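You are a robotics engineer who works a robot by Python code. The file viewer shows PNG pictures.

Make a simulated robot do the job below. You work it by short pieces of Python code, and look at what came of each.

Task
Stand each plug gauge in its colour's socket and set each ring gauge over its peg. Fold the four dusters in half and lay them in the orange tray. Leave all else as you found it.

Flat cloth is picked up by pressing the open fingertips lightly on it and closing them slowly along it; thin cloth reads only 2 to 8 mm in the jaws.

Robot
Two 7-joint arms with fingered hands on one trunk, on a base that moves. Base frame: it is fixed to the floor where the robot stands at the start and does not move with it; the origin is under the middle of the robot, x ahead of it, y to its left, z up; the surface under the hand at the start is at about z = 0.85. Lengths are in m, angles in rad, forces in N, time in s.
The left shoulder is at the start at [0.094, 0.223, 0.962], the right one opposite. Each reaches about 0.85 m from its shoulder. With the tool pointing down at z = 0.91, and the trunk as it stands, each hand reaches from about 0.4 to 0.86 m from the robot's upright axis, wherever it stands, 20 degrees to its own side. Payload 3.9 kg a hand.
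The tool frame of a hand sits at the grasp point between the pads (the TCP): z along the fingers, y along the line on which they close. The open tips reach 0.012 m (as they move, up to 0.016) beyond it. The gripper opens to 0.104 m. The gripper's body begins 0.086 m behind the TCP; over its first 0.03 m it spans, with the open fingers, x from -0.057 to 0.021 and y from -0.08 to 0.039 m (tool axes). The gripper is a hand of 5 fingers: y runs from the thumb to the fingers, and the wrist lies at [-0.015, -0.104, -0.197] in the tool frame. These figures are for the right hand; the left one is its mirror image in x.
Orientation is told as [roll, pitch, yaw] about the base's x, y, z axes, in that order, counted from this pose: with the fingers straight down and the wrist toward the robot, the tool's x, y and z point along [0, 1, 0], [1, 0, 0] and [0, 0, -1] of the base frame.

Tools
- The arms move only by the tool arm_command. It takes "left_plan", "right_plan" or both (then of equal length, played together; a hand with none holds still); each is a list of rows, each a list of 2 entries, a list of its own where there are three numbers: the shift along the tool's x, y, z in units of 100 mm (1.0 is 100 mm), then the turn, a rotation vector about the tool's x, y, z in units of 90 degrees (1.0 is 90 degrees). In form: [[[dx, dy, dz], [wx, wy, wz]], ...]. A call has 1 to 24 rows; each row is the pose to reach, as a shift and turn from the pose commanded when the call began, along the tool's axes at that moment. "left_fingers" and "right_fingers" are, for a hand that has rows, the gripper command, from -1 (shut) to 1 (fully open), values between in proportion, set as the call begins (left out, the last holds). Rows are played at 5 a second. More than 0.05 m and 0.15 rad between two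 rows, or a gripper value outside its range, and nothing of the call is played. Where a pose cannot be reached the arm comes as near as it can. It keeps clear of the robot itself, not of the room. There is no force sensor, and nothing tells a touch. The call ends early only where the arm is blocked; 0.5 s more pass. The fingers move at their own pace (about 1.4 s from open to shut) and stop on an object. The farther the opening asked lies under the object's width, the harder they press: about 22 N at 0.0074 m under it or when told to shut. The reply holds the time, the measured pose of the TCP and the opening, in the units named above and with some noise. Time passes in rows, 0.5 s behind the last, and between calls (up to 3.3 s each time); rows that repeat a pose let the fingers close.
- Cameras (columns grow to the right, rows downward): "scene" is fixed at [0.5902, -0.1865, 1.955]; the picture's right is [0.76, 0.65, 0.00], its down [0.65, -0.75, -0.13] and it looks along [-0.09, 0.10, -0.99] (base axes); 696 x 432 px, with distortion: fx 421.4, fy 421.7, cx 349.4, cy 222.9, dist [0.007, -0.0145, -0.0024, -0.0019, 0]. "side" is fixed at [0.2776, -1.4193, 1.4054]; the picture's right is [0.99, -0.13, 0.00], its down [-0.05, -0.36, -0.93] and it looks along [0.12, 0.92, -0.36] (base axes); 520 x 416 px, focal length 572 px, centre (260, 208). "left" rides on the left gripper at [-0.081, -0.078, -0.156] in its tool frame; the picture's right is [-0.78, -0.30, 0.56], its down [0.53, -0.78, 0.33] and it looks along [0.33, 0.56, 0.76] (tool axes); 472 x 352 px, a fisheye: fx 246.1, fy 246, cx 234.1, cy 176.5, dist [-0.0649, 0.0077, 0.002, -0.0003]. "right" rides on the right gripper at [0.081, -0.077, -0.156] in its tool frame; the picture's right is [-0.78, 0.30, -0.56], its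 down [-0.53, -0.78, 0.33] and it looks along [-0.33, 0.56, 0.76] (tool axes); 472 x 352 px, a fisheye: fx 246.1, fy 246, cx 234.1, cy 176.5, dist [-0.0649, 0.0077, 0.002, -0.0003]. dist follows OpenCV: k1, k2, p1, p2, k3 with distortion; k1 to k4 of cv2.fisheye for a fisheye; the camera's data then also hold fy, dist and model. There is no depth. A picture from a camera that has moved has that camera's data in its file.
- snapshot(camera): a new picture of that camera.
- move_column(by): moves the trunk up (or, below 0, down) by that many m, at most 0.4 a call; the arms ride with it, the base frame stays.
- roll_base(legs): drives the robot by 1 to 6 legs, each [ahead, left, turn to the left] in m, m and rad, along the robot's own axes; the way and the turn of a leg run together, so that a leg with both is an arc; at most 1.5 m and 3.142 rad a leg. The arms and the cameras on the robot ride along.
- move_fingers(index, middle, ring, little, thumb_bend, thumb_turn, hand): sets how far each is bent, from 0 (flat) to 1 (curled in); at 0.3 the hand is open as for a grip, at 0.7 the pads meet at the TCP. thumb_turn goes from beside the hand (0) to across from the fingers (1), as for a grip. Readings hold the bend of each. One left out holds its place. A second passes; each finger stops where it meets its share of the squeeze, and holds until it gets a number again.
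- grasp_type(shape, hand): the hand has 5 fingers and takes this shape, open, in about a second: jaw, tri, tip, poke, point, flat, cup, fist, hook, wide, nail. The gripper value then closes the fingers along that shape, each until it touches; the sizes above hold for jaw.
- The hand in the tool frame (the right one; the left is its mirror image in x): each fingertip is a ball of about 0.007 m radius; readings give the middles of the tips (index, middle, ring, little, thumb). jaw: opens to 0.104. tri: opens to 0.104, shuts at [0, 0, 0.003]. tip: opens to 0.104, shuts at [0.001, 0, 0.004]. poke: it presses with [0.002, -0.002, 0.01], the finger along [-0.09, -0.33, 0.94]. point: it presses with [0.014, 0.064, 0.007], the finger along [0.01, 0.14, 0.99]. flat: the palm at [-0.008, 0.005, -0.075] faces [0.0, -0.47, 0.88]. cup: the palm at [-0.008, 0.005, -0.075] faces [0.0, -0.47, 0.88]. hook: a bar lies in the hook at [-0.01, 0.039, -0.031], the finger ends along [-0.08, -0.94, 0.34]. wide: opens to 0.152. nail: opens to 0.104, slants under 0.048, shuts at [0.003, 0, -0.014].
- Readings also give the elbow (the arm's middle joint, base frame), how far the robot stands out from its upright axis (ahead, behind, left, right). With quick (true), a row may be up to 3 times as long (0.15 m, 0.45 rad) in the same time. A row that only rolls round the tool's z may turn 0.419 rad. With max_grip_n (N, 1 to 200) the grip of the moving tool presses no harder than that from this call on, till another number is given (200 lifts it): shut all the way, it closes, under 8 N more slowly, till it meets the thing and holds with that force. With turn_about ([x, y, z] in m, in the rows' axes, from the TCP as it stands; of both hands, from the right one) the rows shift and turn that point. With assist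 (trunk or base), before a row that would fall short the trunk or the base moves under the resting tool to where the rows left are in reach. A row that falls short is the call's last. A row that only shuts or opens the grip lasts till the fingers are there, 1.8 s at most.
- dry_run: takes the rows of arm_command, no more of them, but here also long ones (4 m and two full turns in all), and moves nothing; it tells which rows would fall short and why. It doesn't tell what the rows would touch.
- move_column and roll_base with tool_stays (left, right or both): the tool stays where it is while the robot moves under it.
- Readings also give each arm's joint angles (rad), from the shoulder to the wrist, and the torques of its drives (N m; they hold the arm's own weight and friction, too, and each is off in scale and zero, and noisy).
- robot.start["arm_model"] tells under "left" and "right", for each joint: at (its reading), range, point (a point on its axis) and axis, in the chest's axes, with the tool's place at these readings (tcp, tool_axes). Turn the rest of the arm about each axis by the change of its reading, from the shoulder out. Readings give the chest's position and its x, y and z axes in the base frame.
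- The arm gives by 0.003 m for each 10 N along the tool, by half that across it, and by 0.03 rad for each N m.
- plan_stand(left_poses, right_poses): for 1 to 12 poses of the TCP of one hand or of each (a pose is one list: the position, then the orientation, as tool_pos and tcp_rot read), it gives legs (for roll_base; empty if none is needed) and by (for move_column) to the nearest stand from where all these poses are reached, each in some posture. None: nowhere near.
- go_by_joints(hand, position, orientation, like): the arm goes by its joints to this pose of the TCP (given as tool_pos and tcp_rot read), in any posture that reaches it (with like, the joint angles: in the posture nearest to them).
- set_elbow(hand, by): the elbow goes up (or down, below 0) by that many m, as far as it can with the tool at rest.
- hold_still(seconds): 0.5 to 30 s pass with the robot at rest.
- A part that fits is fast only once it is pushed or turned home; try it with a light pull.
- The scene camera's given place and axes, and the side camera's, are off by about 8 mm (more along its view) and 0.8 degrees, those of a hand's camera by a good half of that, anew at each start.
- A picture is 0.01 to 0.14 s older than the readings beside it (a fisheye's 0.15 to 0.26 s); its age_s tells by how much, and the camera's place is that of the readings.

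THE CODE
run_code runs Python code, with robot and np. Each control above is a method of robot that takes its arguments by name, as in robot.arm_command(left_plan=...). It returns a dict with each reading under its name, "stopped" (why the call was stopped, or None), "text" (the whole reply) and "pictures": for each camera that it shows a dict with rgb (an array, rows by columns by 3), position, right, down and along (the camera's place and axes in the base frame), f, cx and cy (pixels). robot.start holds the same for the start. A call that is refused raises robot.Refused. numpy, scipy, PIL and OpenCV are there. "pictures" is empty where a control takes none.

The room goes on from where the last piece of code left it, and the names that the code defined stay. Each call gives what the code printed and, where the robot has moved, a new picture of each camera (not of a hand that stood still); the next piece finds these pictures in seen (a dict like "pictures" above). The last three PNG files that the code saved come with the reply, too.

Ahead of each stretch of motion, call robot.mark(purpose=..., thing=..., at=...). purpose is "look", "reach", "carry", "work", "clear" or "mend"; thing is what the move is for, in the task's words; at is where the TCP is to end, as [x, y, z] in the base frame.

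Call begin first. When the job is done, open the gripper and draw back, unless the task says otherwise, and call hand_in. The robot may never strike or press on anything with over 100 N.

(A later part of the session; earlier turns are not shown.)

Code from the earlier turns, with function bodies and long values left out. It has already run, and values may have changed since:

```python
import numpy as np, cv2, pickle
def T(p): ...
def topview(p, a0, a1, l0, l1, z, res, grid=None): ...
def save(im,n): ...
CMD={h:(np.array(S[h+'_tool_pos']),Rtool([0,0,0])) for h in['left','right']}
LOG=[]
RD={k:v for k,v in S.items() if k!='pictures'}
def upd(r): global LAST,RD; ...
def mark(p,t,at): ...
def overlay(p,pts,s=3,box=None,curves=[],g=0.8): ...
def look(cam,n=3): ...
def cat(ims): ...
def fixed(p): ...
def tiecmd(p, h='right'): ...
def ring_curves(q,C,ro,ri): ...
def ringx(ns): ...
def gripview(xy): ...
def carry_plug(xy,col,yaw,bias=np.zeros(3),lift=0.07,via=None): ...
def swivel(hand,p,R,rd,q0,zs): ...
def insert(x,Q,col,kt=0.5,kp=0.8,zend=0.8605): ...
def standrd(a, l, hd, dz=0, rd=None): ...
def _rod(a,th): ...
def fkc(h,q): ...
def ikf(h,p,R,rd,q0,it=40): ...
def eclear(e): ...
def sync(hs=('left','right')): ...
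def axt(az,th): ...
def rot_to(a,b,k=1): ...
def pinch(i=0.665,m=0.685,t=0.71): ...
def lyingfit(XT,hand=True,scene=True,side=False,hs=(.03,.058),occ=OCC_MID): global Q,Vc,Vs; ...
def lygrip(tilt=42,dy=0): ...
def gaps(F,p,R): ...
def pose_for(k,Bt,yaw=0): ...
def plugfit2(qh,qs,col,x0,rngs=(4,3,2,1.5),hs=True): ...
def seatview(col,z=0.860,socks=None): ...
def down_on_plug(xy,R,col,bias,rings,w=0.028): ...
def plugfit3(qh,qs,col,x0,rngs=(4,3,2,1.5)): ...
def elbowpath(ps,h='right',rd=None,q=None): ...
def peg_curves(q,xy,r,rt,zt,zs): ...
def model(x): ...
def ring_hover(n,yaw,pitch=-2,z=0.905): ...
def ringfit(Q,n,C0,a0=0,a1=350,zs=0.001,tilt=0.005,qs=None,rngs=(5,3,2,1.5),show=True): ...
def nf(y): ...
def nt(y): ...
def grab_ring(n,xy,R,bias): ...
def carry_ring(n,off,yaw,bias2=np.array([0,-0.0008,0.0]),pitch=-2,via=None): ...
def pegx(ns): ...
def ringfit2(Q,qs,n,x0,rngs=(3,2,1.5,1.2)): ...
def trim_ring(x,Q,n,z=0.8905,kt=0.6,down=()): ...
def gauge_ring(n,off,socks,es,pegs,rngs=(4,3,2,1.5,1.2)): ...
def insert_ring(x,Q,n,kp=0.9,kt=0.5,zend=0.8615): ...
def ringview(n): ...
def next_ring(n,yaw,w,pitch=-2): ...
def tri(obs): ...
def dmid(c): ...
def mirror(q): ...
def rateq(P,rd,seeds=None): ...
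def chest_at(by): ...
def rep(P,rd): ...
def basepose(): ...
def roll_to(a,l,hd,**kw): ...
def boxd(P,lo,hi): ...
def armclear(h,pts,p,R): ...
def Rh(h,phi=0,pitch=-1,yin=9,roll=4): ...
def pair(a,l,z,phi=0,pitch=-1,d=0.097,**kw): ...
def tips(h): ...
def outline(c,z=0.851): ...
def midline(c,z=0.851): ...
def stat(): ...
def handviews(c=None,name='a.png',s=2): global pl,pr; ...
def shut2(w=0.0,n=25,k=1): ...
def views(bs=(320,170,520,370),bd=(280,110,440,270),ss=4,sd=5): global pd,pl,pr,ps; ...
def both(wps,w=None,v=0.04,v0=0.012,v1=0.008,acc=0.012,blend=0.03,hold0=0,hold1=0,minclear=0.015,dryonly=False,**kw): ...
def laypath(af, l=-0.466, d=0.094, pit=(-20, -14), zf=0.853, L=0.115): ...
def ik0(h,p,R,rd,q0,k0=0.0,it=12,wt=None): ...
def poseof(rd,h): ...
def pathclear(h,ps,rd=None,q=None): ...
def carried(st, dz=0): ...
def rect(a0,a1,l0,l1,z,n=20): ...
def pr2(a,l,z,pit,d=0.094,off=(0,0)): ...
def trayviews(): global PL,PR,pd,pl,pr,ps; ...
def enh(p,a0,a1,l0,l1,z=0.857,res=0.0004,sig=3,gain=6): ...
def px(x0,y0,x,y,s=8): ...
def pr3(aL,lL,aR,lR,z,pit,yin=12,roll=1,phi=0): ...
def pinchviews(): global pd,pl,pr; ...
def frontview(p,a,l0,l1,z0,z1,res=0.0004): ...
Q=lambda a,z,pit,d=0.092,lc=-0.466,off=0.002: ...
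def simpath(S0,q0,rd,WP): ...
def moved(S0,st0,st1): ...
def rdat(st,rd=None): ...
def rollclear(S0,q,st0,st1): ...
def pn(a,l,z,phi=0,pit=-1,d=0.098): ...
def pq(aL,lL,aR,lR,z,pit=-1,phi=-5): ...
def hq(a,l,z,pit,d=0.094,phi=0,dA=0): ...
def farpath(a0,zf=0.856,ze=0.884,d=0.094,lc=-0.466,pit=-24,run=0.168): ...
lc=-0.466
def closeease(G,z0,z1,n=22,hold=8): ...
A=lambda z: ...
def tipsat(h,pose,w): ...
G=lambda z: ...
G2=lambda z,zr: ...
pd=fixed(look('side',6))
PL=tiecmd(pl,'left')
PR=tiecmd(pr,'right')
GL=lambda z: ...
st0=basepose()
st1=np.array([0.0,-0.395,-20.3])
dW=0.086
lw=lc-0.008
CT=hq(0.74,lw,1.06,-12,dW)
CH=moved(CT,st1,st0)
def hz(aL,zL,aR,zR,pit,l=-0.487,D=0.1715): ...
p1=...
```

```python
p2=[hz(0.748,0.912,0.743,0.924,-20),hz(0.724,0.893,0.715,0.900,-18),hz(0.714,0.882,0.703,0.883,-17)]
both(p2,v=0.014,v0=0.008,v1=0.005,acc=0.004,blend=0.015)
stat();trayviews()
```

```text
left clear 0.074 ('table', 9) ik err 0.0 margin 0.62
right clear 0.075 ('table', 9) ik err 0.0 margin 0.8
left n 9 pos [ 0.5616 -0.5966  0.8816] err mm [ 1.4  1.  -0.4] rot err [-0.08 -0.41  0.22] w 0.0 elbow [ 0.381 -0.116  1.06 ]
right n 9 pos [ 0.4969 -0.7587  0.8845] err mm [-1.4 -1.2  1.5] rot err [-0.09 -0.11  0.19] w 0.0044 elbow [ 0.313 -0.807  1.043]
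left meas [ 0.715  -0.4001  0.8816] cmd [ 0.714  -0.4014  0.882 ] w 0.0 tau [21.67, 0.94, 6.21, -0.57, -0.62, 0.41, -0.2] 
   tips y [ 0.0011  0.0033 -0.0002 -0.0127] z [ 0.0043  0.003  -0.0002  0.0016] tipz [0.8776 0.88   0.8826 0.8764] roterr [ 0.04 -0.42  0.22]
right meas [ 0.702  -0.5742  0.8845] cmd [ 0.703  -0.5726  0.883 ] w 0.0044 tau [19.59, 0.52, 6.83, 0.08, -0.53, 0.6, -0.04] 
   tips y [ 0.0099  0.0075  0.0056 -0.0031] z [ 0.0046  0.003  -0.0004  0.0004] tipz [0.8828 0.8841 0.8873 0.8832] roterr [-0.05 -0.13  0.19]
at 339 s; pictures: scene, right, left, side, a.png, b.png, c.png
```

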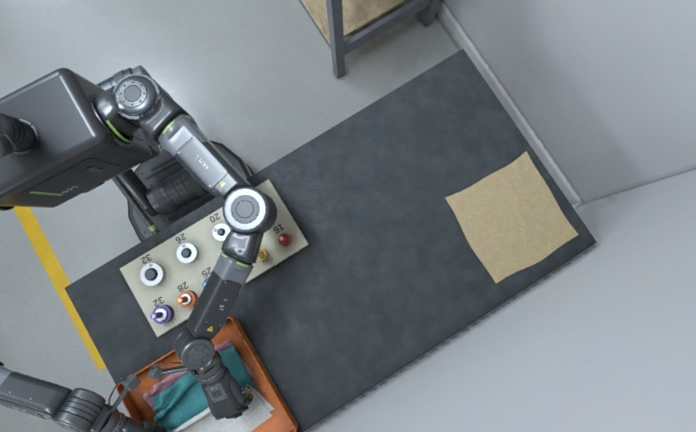

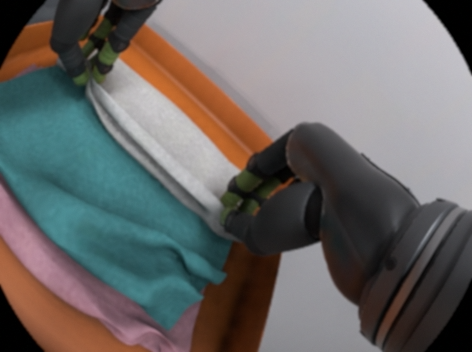

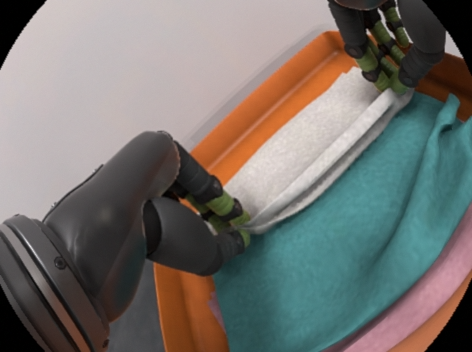

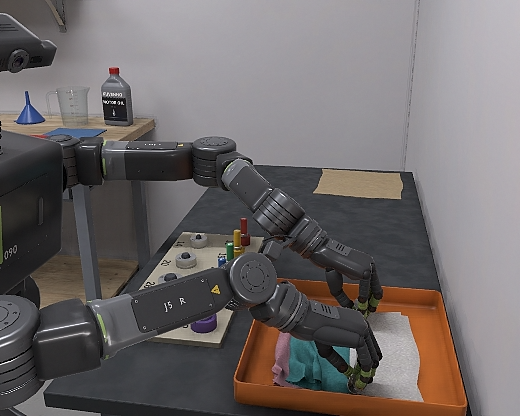

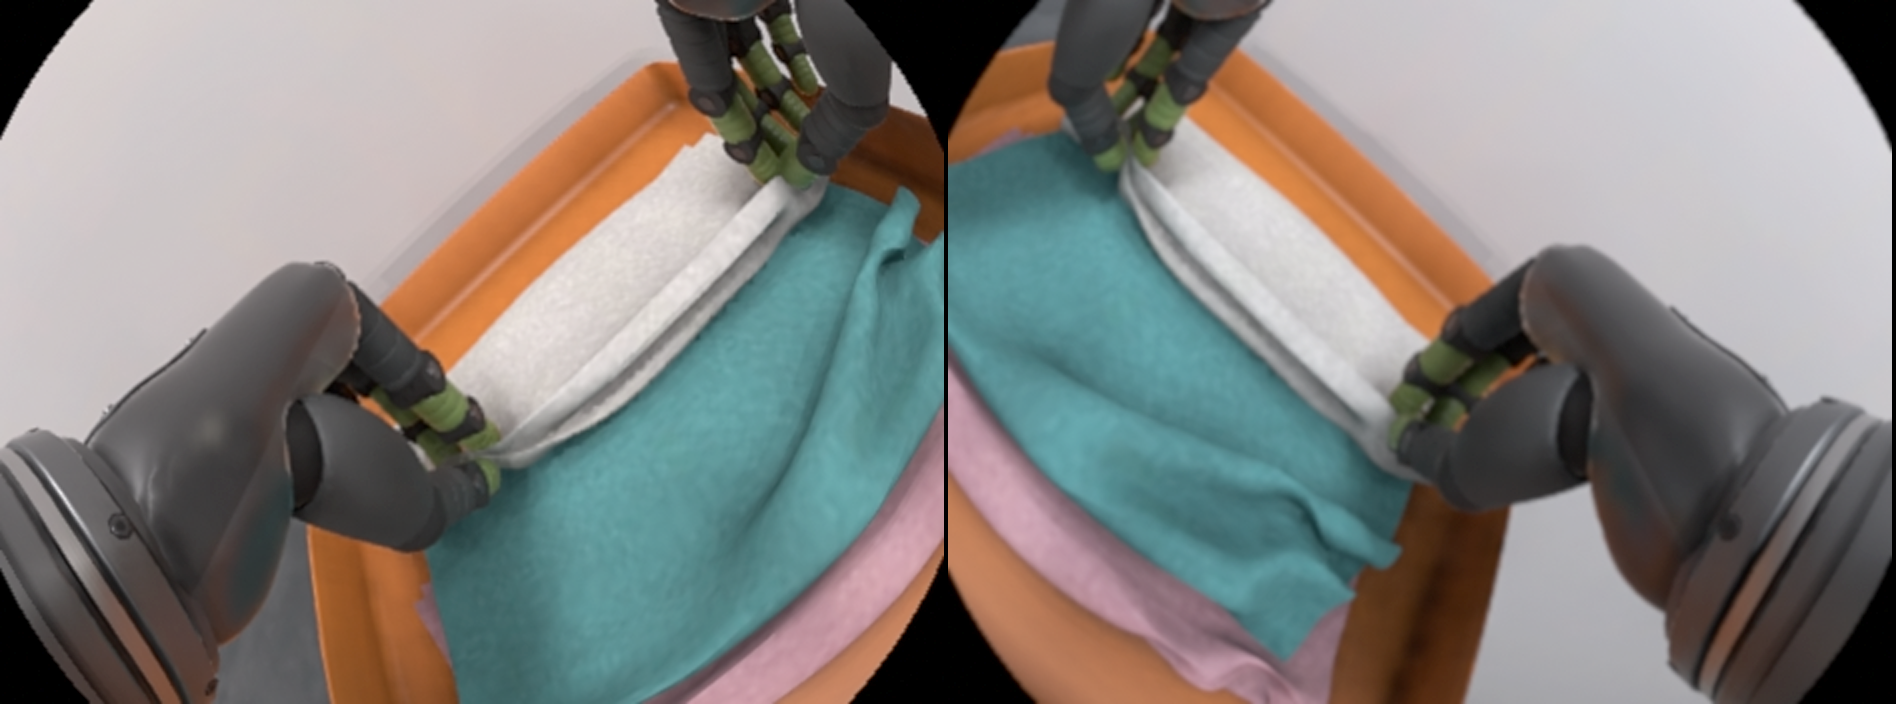

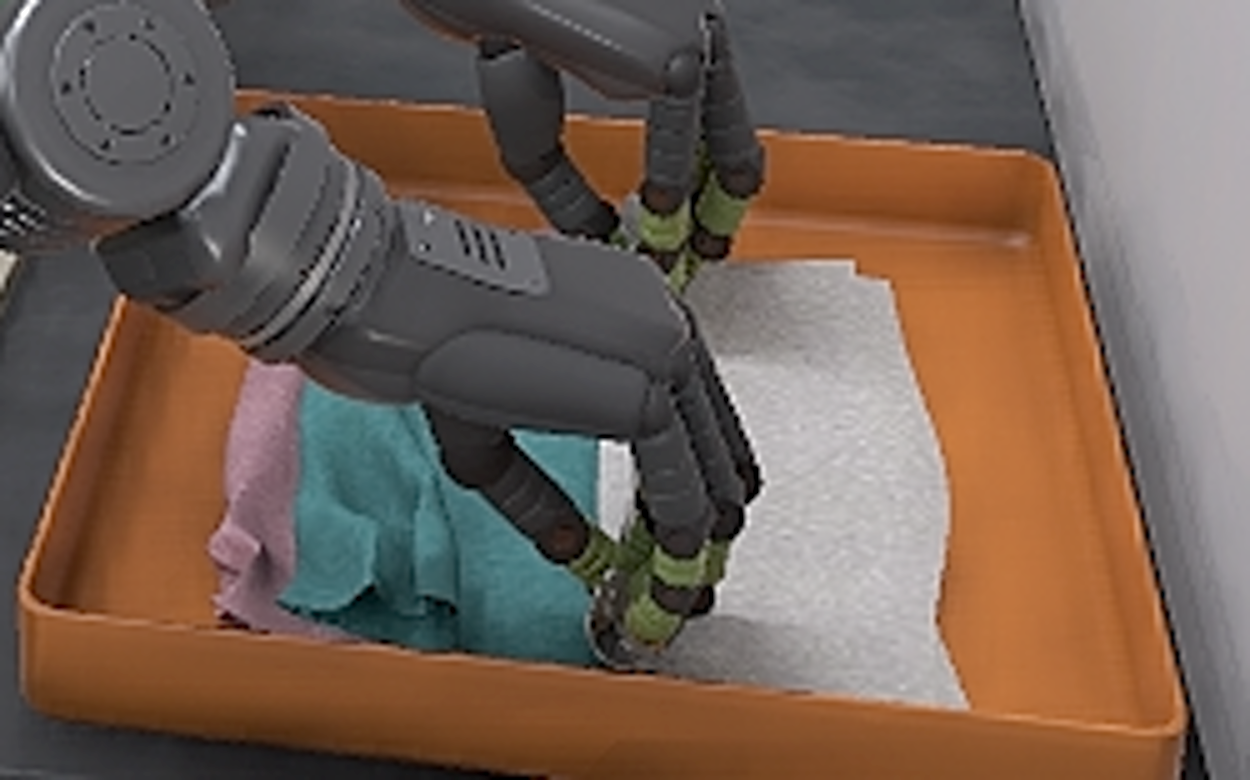

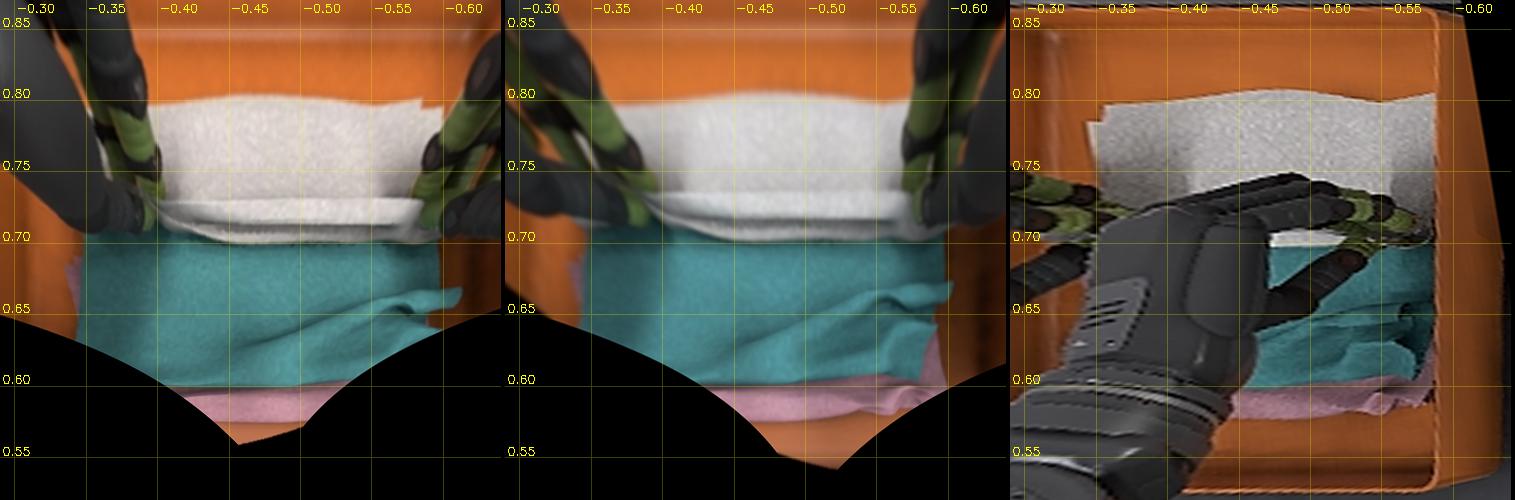

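```python
print(robot.move_fingers.__doc__)
print(RD['left_bend'],RD['right_bend'])
print(dmid('tan'))
```

```text
None
(**given)
[0.7, 0.71, 0.72, 0.72, 0.66, 1.0] [0.68, 0.7, 0.71, 0.71, 0.71, 1.0]
(np.float64(0.6961860243644623), np.float64(0.4262937628507616), np.float64(-2.051042094295937))
at 339 s; pictures: none, as the robot has not moved
```

```python
rows=set()
for rd in LOG[-140:]:
    for h in('left','right'):
        if h+'_bend' in rd:
            b=rd[h+'_bend'];f=rd[h+'_fingertips']
            if b[5]>0.95: rows.add((b[0],b[1],b[4],f[0][1],f[0][2],f[1][1],f[1][2],f[4][1],f[4][2]))
A=np.array(sorted(rows))
for nm,(ib,iy,iz) in dict(index=(0,3,4),middle=(1,5,6),thumb=(2,7,8)).items():
    print(nm,[(round(b,2),round(np.median(A[abs(A[:,ib]-b)<0.011,iy]),4),round(np.median(A[abs(A[:,ib]-b)<0.011,iz]),4)) for b in np.arange(0.3,0.74,0.03) if (abs(A[:,ib]-b)<0.011).any()])
```

```text
index [(np.float64(0.3), np.float64(0.0581), np.float64(0.0026)), (np.float64(0.42), np.float64(0.0437), np.float64(0.0042)), (np.float64(0.45), np.float64(0.0401), np.float64(0.004)), (np.float64(0.48), np.float64(0.0354), np.float64(0.0039)), (np.float64(0.51), np.float64(0.0326), np.float64(0.0038)), (np.float64(0.54), np.float64(0.0269), np.float64(0.0038)), (np.float64(0.57), np.float64(0.0237), np.float64(0.0042)), (np.float64(0.6), np.float64(0.021), np.float64(0.0042)), (np.float64(0.63), np.float64(0.0147), np.float64(0.0049)), (np.float64(0.66), np.float64(0.0102), np.float64(0.0048)), (np.float64(0.69), np.float64(0.0071), np.float64(0.004)), (np.float64(0.72), np.float64(-0.0019), np.float64(0.0024))]
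middle [(np.float64(0.3), np.float64(0.0586), np.float64(0.0045)), (np.float64(0.42), np.float64(0.0438), np.float64(0.0037)), (np.float64(0.45), np.float64(0.0407), np.float64(0.0036)), (np.float64(0.48), np.float64(0.0342), np.float64(0.0042)), (np.float64(0.51), np.float64(0.0319), np.float64(0.004)), (np.float64(0.54), np.float64(0.027), np.float64(0.0037)), (np.float64(0.57), np.float64(0.0243), np.float64(0.004)), (np.float64(0.6), np.float64(0.0206), np.float64(0.004)), (np.float64(0.63), np.float64(0.0174), np.float64(0.0034)), (np.float64(0.66), np.float64(0.0115), np.float64(0.0049)), (np.float64(0.69), np.float64(0.0088), np.float64(0.0037)), (np.float64(0.72), np.float64(0.0025), np.float64(0.0026))]
thumb [(np.float64(0.3), np.float64(-0.0594), np.float64(0.0014)), (np.float64(0.42), np.float64(-0.0435), np.float64(0.0032)), (np.float64(0.45), np.float64(-0.0416), np.float64(0.0032)), (np.float64(0.48), np.float64(-0.036), np.float64(0.0032)), (np.float64(0.51), np.float64(-0.0335), np.float64(0.003)), (np.float64(0.54), np.float64(-0.0287), np.float64(0.003)), (np.float64(0.57), np.float64(-0.0244), np.float64(0.0032)), (np.float64(0.6), np.float64(-0.0212), np.float64(0.0028)), (np.float64(0.63), np.float64(-0.0112), np.float64(0.0012)), (np.float64(0.66), np.float64(-0.0099), np.float64(0.0016)), (np.float64(0.69), np.float64(-0.0075), np.float64(0.0028)), (np.float64(0.72), np.float64(-0.0044), np.float64(0.0014))]
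at 339 s; pictures: none, as the robot has not moved
```

```python
def fing(hand,f=None,t=None):
    kw={}
    if f is not None: kw.update(index=f,middle=f,ring=f,little=f)
    if t is not None: kw['thumb_bend']=t
    r=robot.move_fingers(hand=hand,**kw);upd(r);print(hand,r['stopped'],RD['clock'],RD['left_bend'],RD['right_bend']);return r
mark('clear','white duster',hq(0.66,lc,0.99,-12,0.097)['right'][0])
try: fing('both',0.40,0.62)
except robot.Refused as e:
    print('refused',e)
    fing('left',0.40,0.62);fing('right',0.40,0.62)
stat();trayviews()
```

```text
refused name a hand and at least one of index, middle, ring, little, thumb_bend, thumb_turn, and nothing else
left None 339.8 [0.59, 0.58, 0.6, 0.52, 0.64, 1.0] [0.68, 0.7, 0.71, 0.71, 0.71, 1.0]
right None 341.4 [0.47, 0.4, 0.4, 0.4, 0.63, 1.0] [0.49, 0.51, 0.52, 0.5, 0.63, 1.0]
left meas [ 0.7146 -0.4004  0.8818] cmd [ 0.714  -0.4014  0.882 ] w 0.0373 tau [21.48, 0.92, 6.05, -0.39, -0.57, 0.59, -0.25] 
   tips y [ 0.0332  0.0462  0.0471 -0.0176] z [ 0.0078  0.004  -0.0007  0.0032] tipz [0.8839 0.8918 0.897  0.8737] roterr [ 0.11 -0.37  0.07]
right meas [ 0.7021 -0.574   0.8849] cmd [ 0.703  -0.5726  0.883 ] w 0.0374 tau [18.84, 0.64, 6.73, 0.44, -0.59, 0.68, 0.02] 
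   tips y [ 0.0329  0.0326  0.0303 -0.0184] z [0.0051 0.005  0.0023 0.0034] tipz [0.8894 0.8898 0.8922 0.8764] roterr [-0.05 -0.13  0.19]
at 341 s; pictures: scene, right, left, side, a.png, b.png, c.png
```

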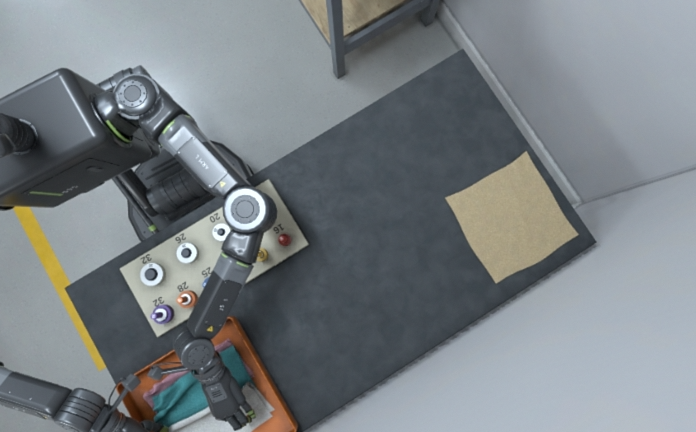

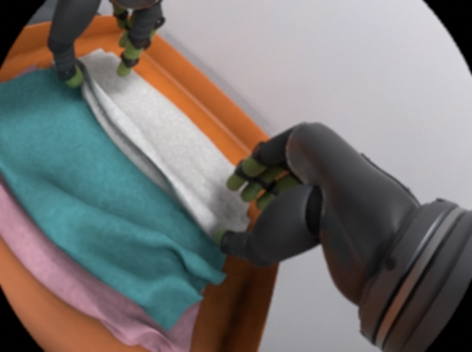

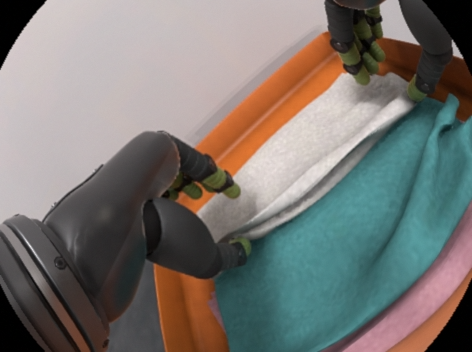

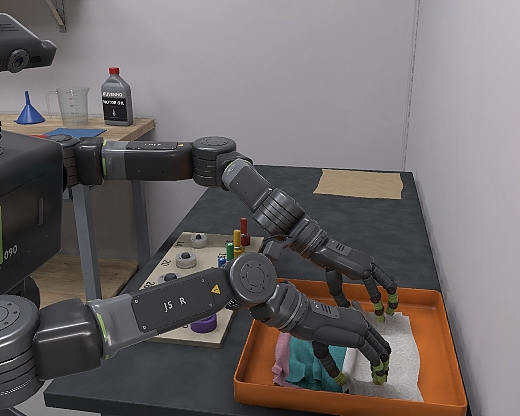

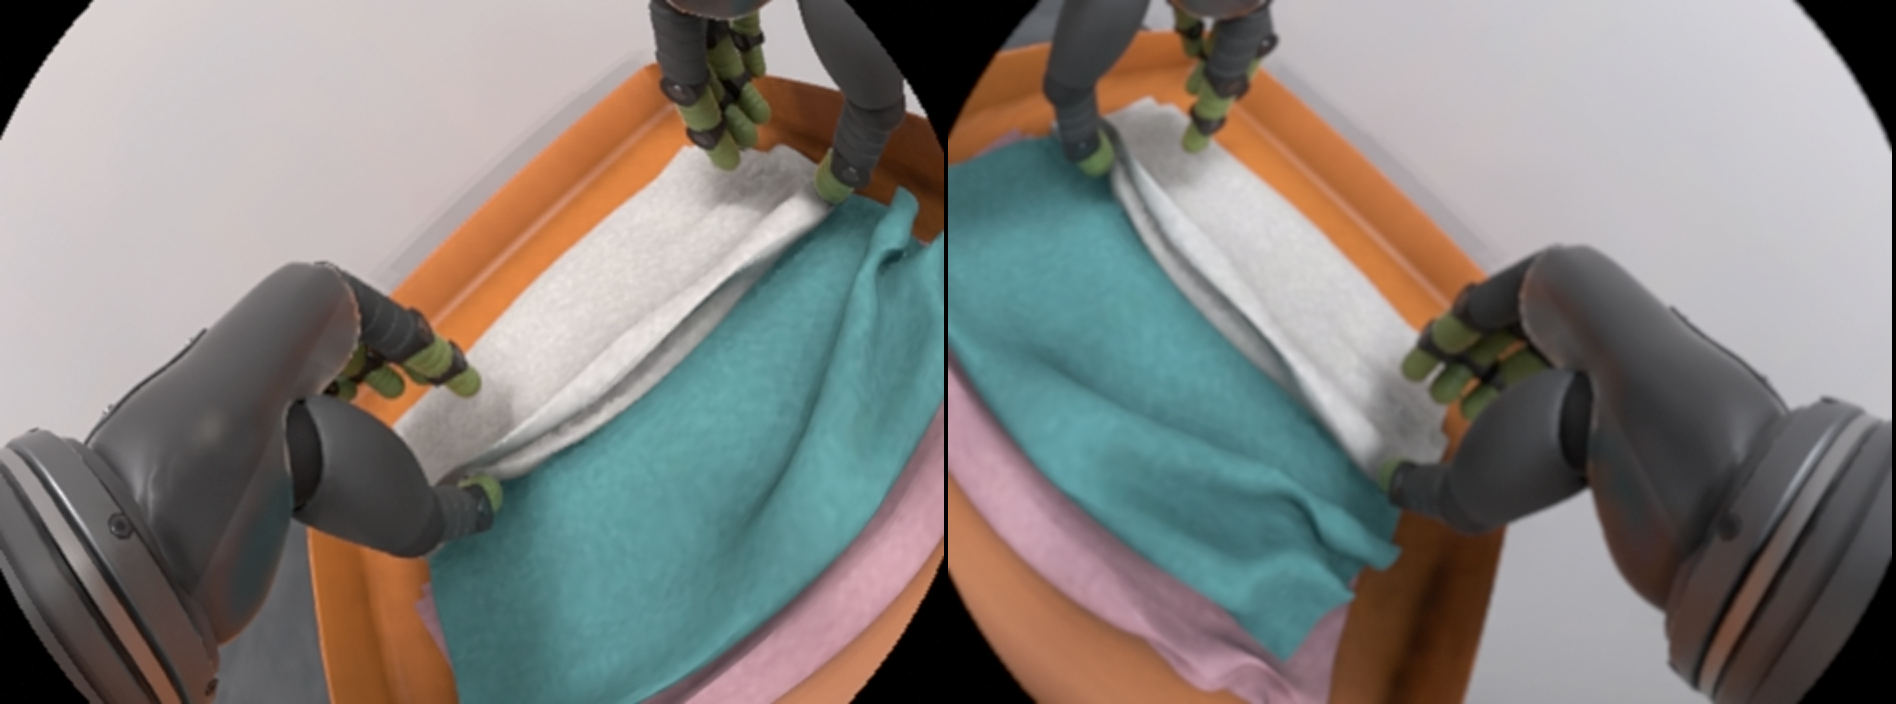

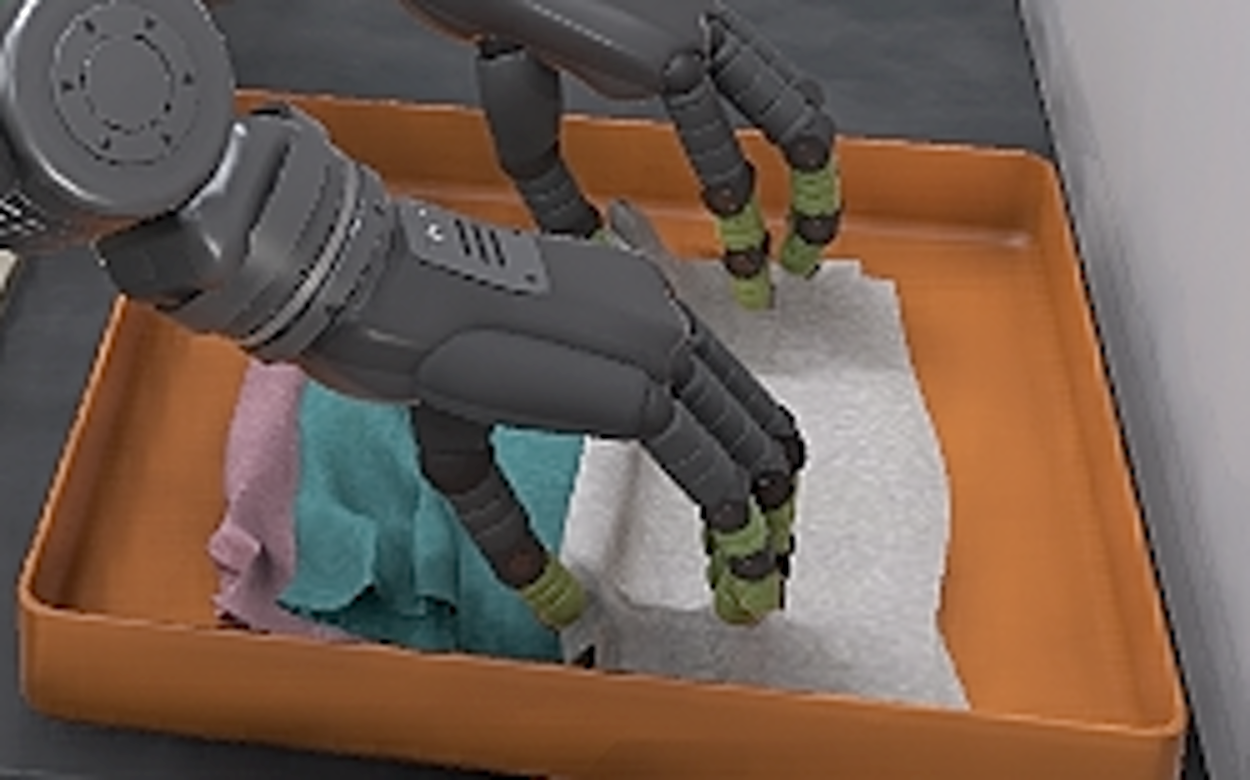

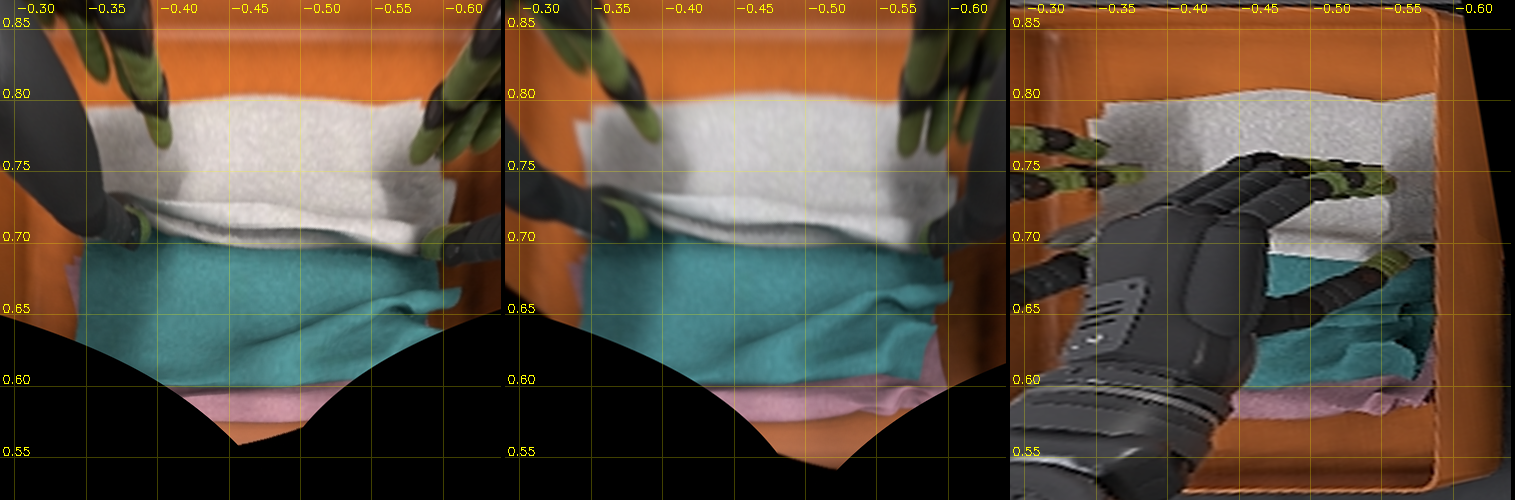

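```python
stT=np.array([0.0,0.19,0.0]);st0=basepose()
HT=pn(0.681,0.426,0.945,-2,-3,0.097);HH=moved(HT,stT,st0)
print({h:T(HH[h][0]).round(3) for h in HH})
u1={'left':pr3(0.692,-0.4014,0,0,0.893,-16,12,2,0)['left'],'right':pr3(0,0,0.701,-0.572,0.905,-16,12,2,0)['right']}
u2={'left':pr3(0.695,-0.39,0,0,0.93,-12,12,1.5,-3)['left'],'right':pr3(0,0,0.697,-0.563,0.938,-12,12,1.5,-3)['right']}
q0={h:np.array(RD[h+'_joint angles']) for h in CH}
q1=simpath(CMD,q0,RD,[u1,u2,HH]);rollclear(HH,q1,st0,stT)
q2=simpath(HT,q1,rdat(stT),[pn(0.681,0.426,0.857,-2,-0.9,0.097)])
both([u1,u2,HH],v=0.025,v0=0.008,v1=0.008,acc=0.006,blend=0.02,dryonly=True)
```

```text
{'right': array([ 0.681, -0.513,  0.945]), 'left': array([ 0.757, -0.334,  0.945])}
   left c0.069 wall 10 e0.000 m0.53 [ 1.79  0.21 -1.41  0.56  1.61 -1.04 -0.23] elbow [ 0.389 -0.157  1.092]
   right c0.088 table 9 e0.000 m0.66 [ 1.81  0.27 -1.49  1.17  1.01 -1.35  1.07] elbow [ 0.354 -0.719  1.096]
   roll right (np.float64(0.103), 'plugs', 2)
   roll left (np.float64(0.069), 'wall', 10)
   left c0.057 table 10 e0.000 m0.48 [ 1.66  0.18 -1.43  0.52  1.6  -0.95 -0.28] elbow [0.281 0.551 1.05 ]
   right c0.057 table 10 e0.000 m0.67 [ 1.68  0.28 -1.54  1.17  0.94 -1.24  1.13] elbow [0.446 0.02  1.053]
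left clear 0.069 ('wall', 10) ik err 0.0 margin 0.53
right clear 0.083 ('table', 9) ik err 0.0 margin 0.66
every row is in reach
left fingertips at the last pose, as now bent (base frame): [[0.638, -0.576, 0.94], [0.658, -0.576, 0.945], [0.671, -0.567, 0.949], [0.684, -0.557, 0.963], [0.613, -0.53, 0.942]]
right fingertips at the last pose, as now bent (base frame): [[0.528, -0.706, 0.943], [0.519, -0.719, 0.943], [0.509, -0.733, 0.946], [0.507, -0.748, 0.96], [0.479, -0.689, 0.942]]
at 341 s; pictures: scene, side
```

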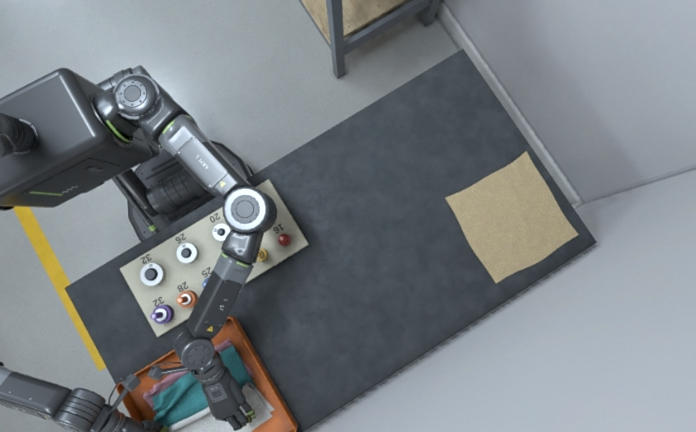

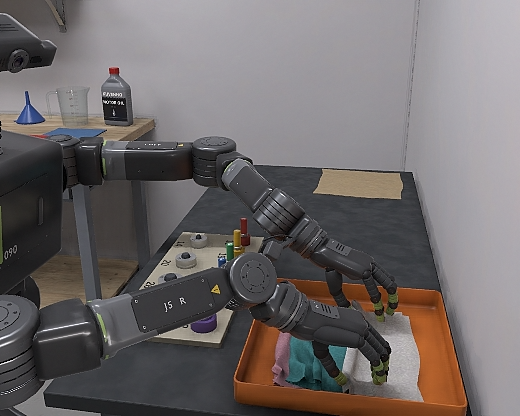

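```python
HT=pn(0.681,0.426,0.952,-2,-3,0.097);HH=moved(HT,stT,st0)
mark('clear','white duster',HH['right'][0])
both([u1,u2,HH],v=0.025,v0=0.008,v1=0.008,acc=0.006,blend=0.02)
stat();print(RD['left_bend'],RD['right_bend']);trayviews()
```

```text
left clear 0.069 ('wall', 10) ik err 0.0 margin 0.51
right clear 0.083 ('table', 9) ik err 0.0 margin 0.65
left n 11 pos [ 0.6216 -0.5454  0.9522] err mm [0.3 1.  0.2] rot err [ 0.07 -0.08  0.12] w 0.0499 elbow [ 0.386 -0.151  1.096]
right n 11 pos [ 0.4958 -0.6939  0.9523] err mm [0.1 0.3 0.3] rot err [-0.15 -0.3   0.09] w 0.0498 elbow [ 0.352 -0.718  1.1  ]
left meas [ 0.7568 -0.3332  0.9522] cmd [ 0.7568 -0.3343  0.952 ] w 0.0499 tau [23.29, 0.75, 3.6, 0.61, 0.33, 0.89, -0.2] 
   tips y [ 0.0452  0.0462  0.0471 -0.0176] z [ 0.0038  0.004  -0.0007  0.0032] tipz [0.9507 0.9506 0.9554 0.9481] roterr [ 0.09 -0.05  0.12]
right meas [ 0.6815 -0.5127  0.9523] cmd [ 0.6815 -0.5131  0.952 ] w 0.0498 tau [19.48, 0.7, 5.79, -0.1, -0.86, 0.41, 0.04] 
   tips y [ 0.0464  0.0464  0.0459 -0.0184] z [0.004  0.0045 0.0003 0.0034] tipz [0.9509 0.9505 0.9547 0.9479] roterr [-0.05 -0.33  0.09]
[0.4, 0.4, 0.4, 0.4, 0.63, 1.0] [0.4, 0.4, 0.4, 0.4, 0.64, 1.0]
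at 345 s; pictures: scene, right, left, side, a.png, b.png, c.png
```

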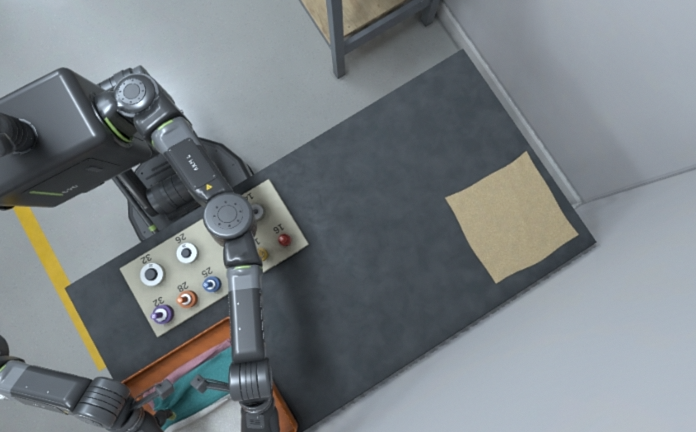

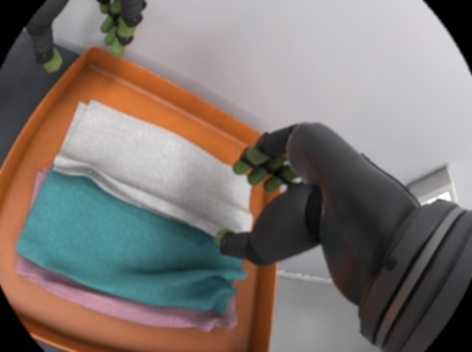

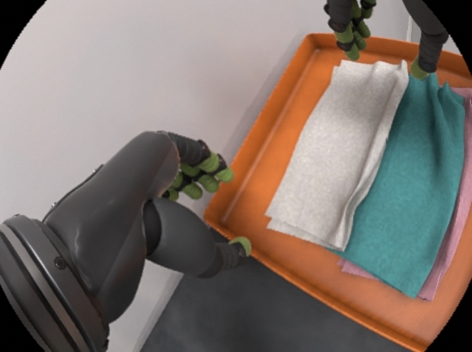

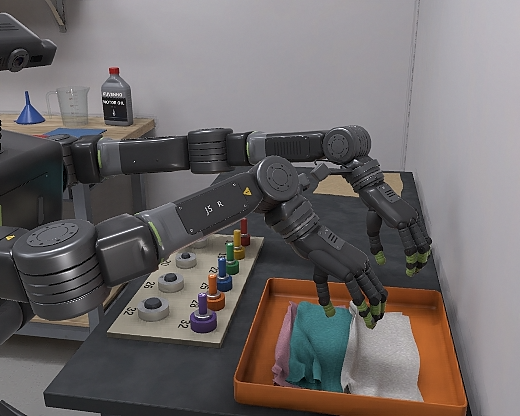

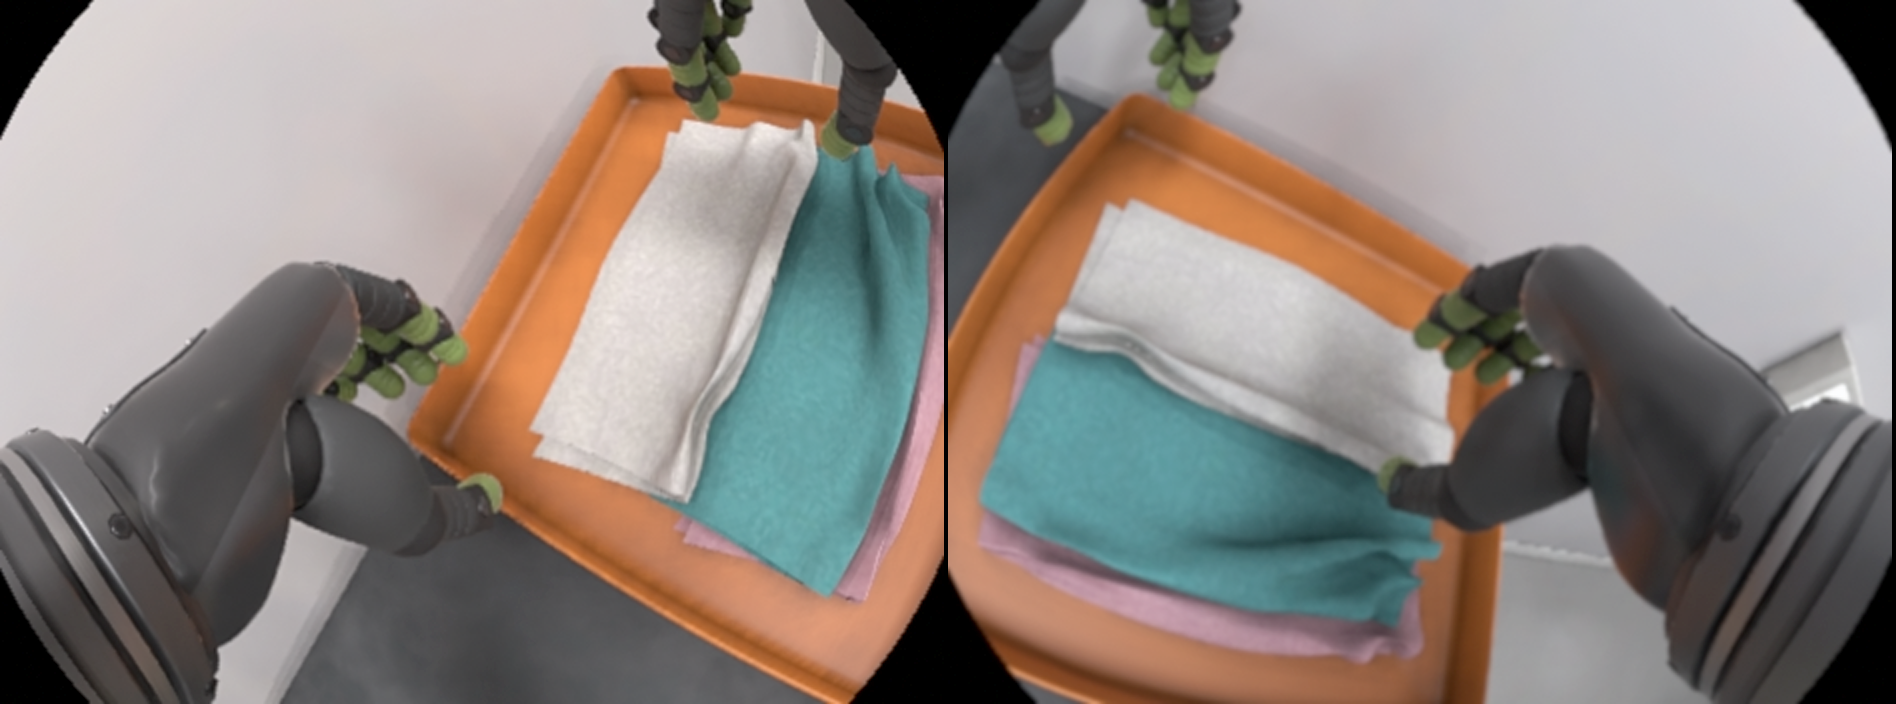

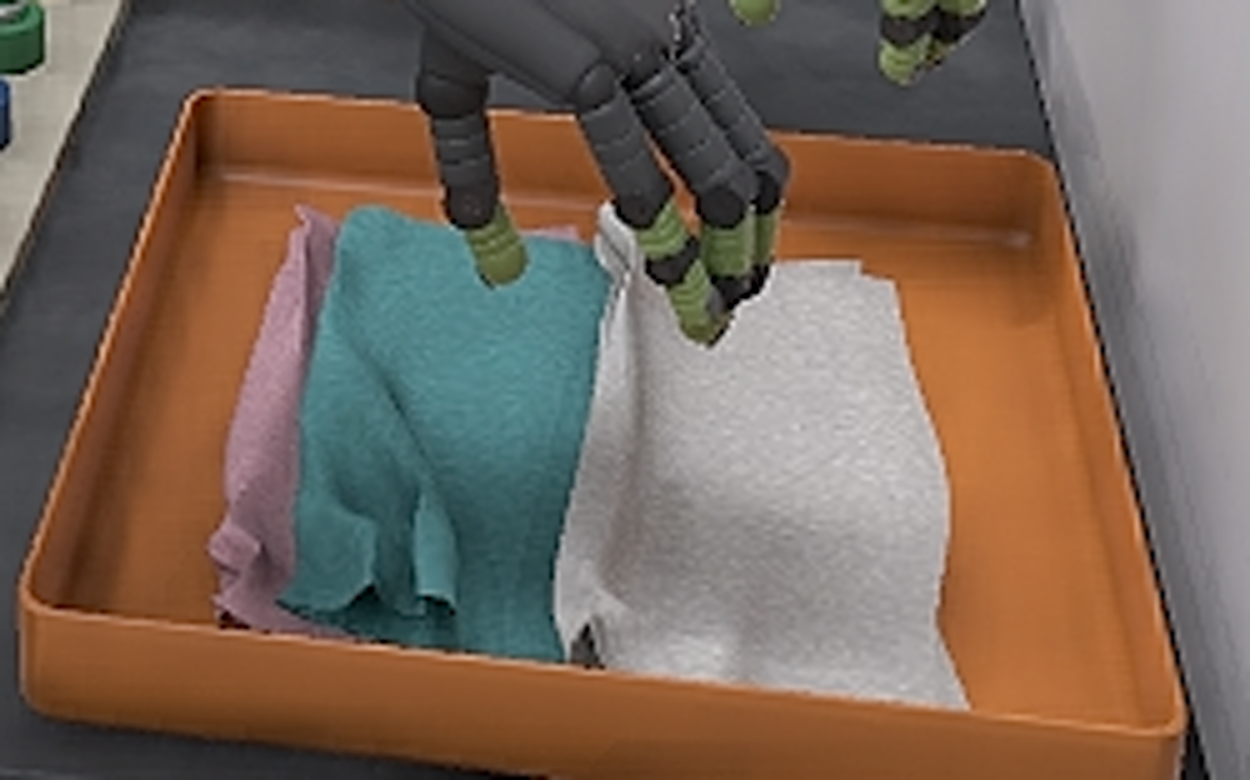

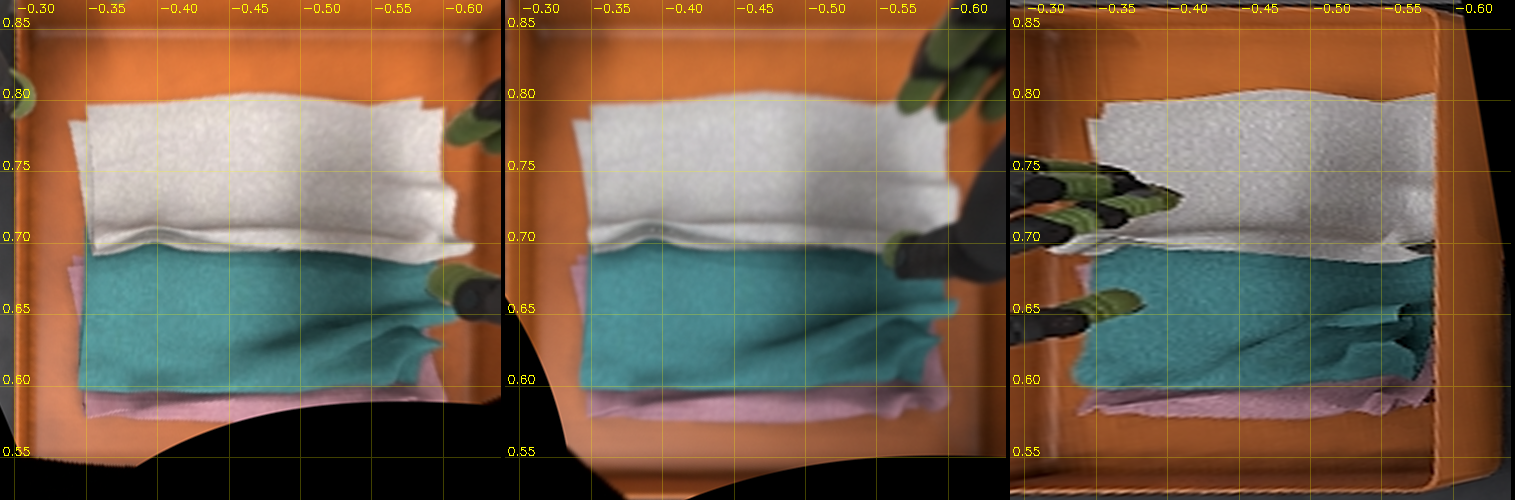

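```python
mark('reach','tan duster',pn(0.681,0.426,0.857,-2,-0.9,0.097)['right'][0])
roll_to(0.0,0.184,0.0)
stat()
pl=look('left',5);pr=look('right',5);ps=fixed(look('scene',3));PL=tiecmd(pl,'left');PR=tiecmd(pr,'right')
save(cat([overlay(pl,[],2),overlay(pr,[],2)]),'a.png')
save(cat([topview(p,0.54,0.86,0.27,0.59,0.852,0.0005,0.05) for p in(PL,PR,ps)]),'b.png')
```

```text
leg [0.074 0.584 0.364] None now [-0.003  0.182  0.057] t 348.8
left meas [0.683  0.5166 0.9513] cmd [0.6821 0.5165 0.951 ] w 0.0499 tau [23.23, 0.7, 3.46, 0.94, 0.35, 0.91, -0.17] 
   tips y [ 0.0452  0.0462  0.0471 -0.0176] z [ 0.0038  0.004  -0.0007  0.0032] tipz [0.9499 0.9498 0.9546 0.9472] roterr [0. 0. 0.]
right meas [0.6763 0.3226 0.9522] cmd [0.6758 0.3222 0.9512] w 0.0498 tau [19.84, 0.24, 6.09, -0.07, -0.75, 0.39, 0.05] 
   tips y [ 0.0464  0.0464  0.0459 -0.0184] z [0.004  0.0045 0.0003 0.0034] tipz [0.9509 0.9505 0.9548 0.9477] roterr [0. 0. 0.]
at 349 s; pictures: scene, right, left, side, a.png, b.png
```

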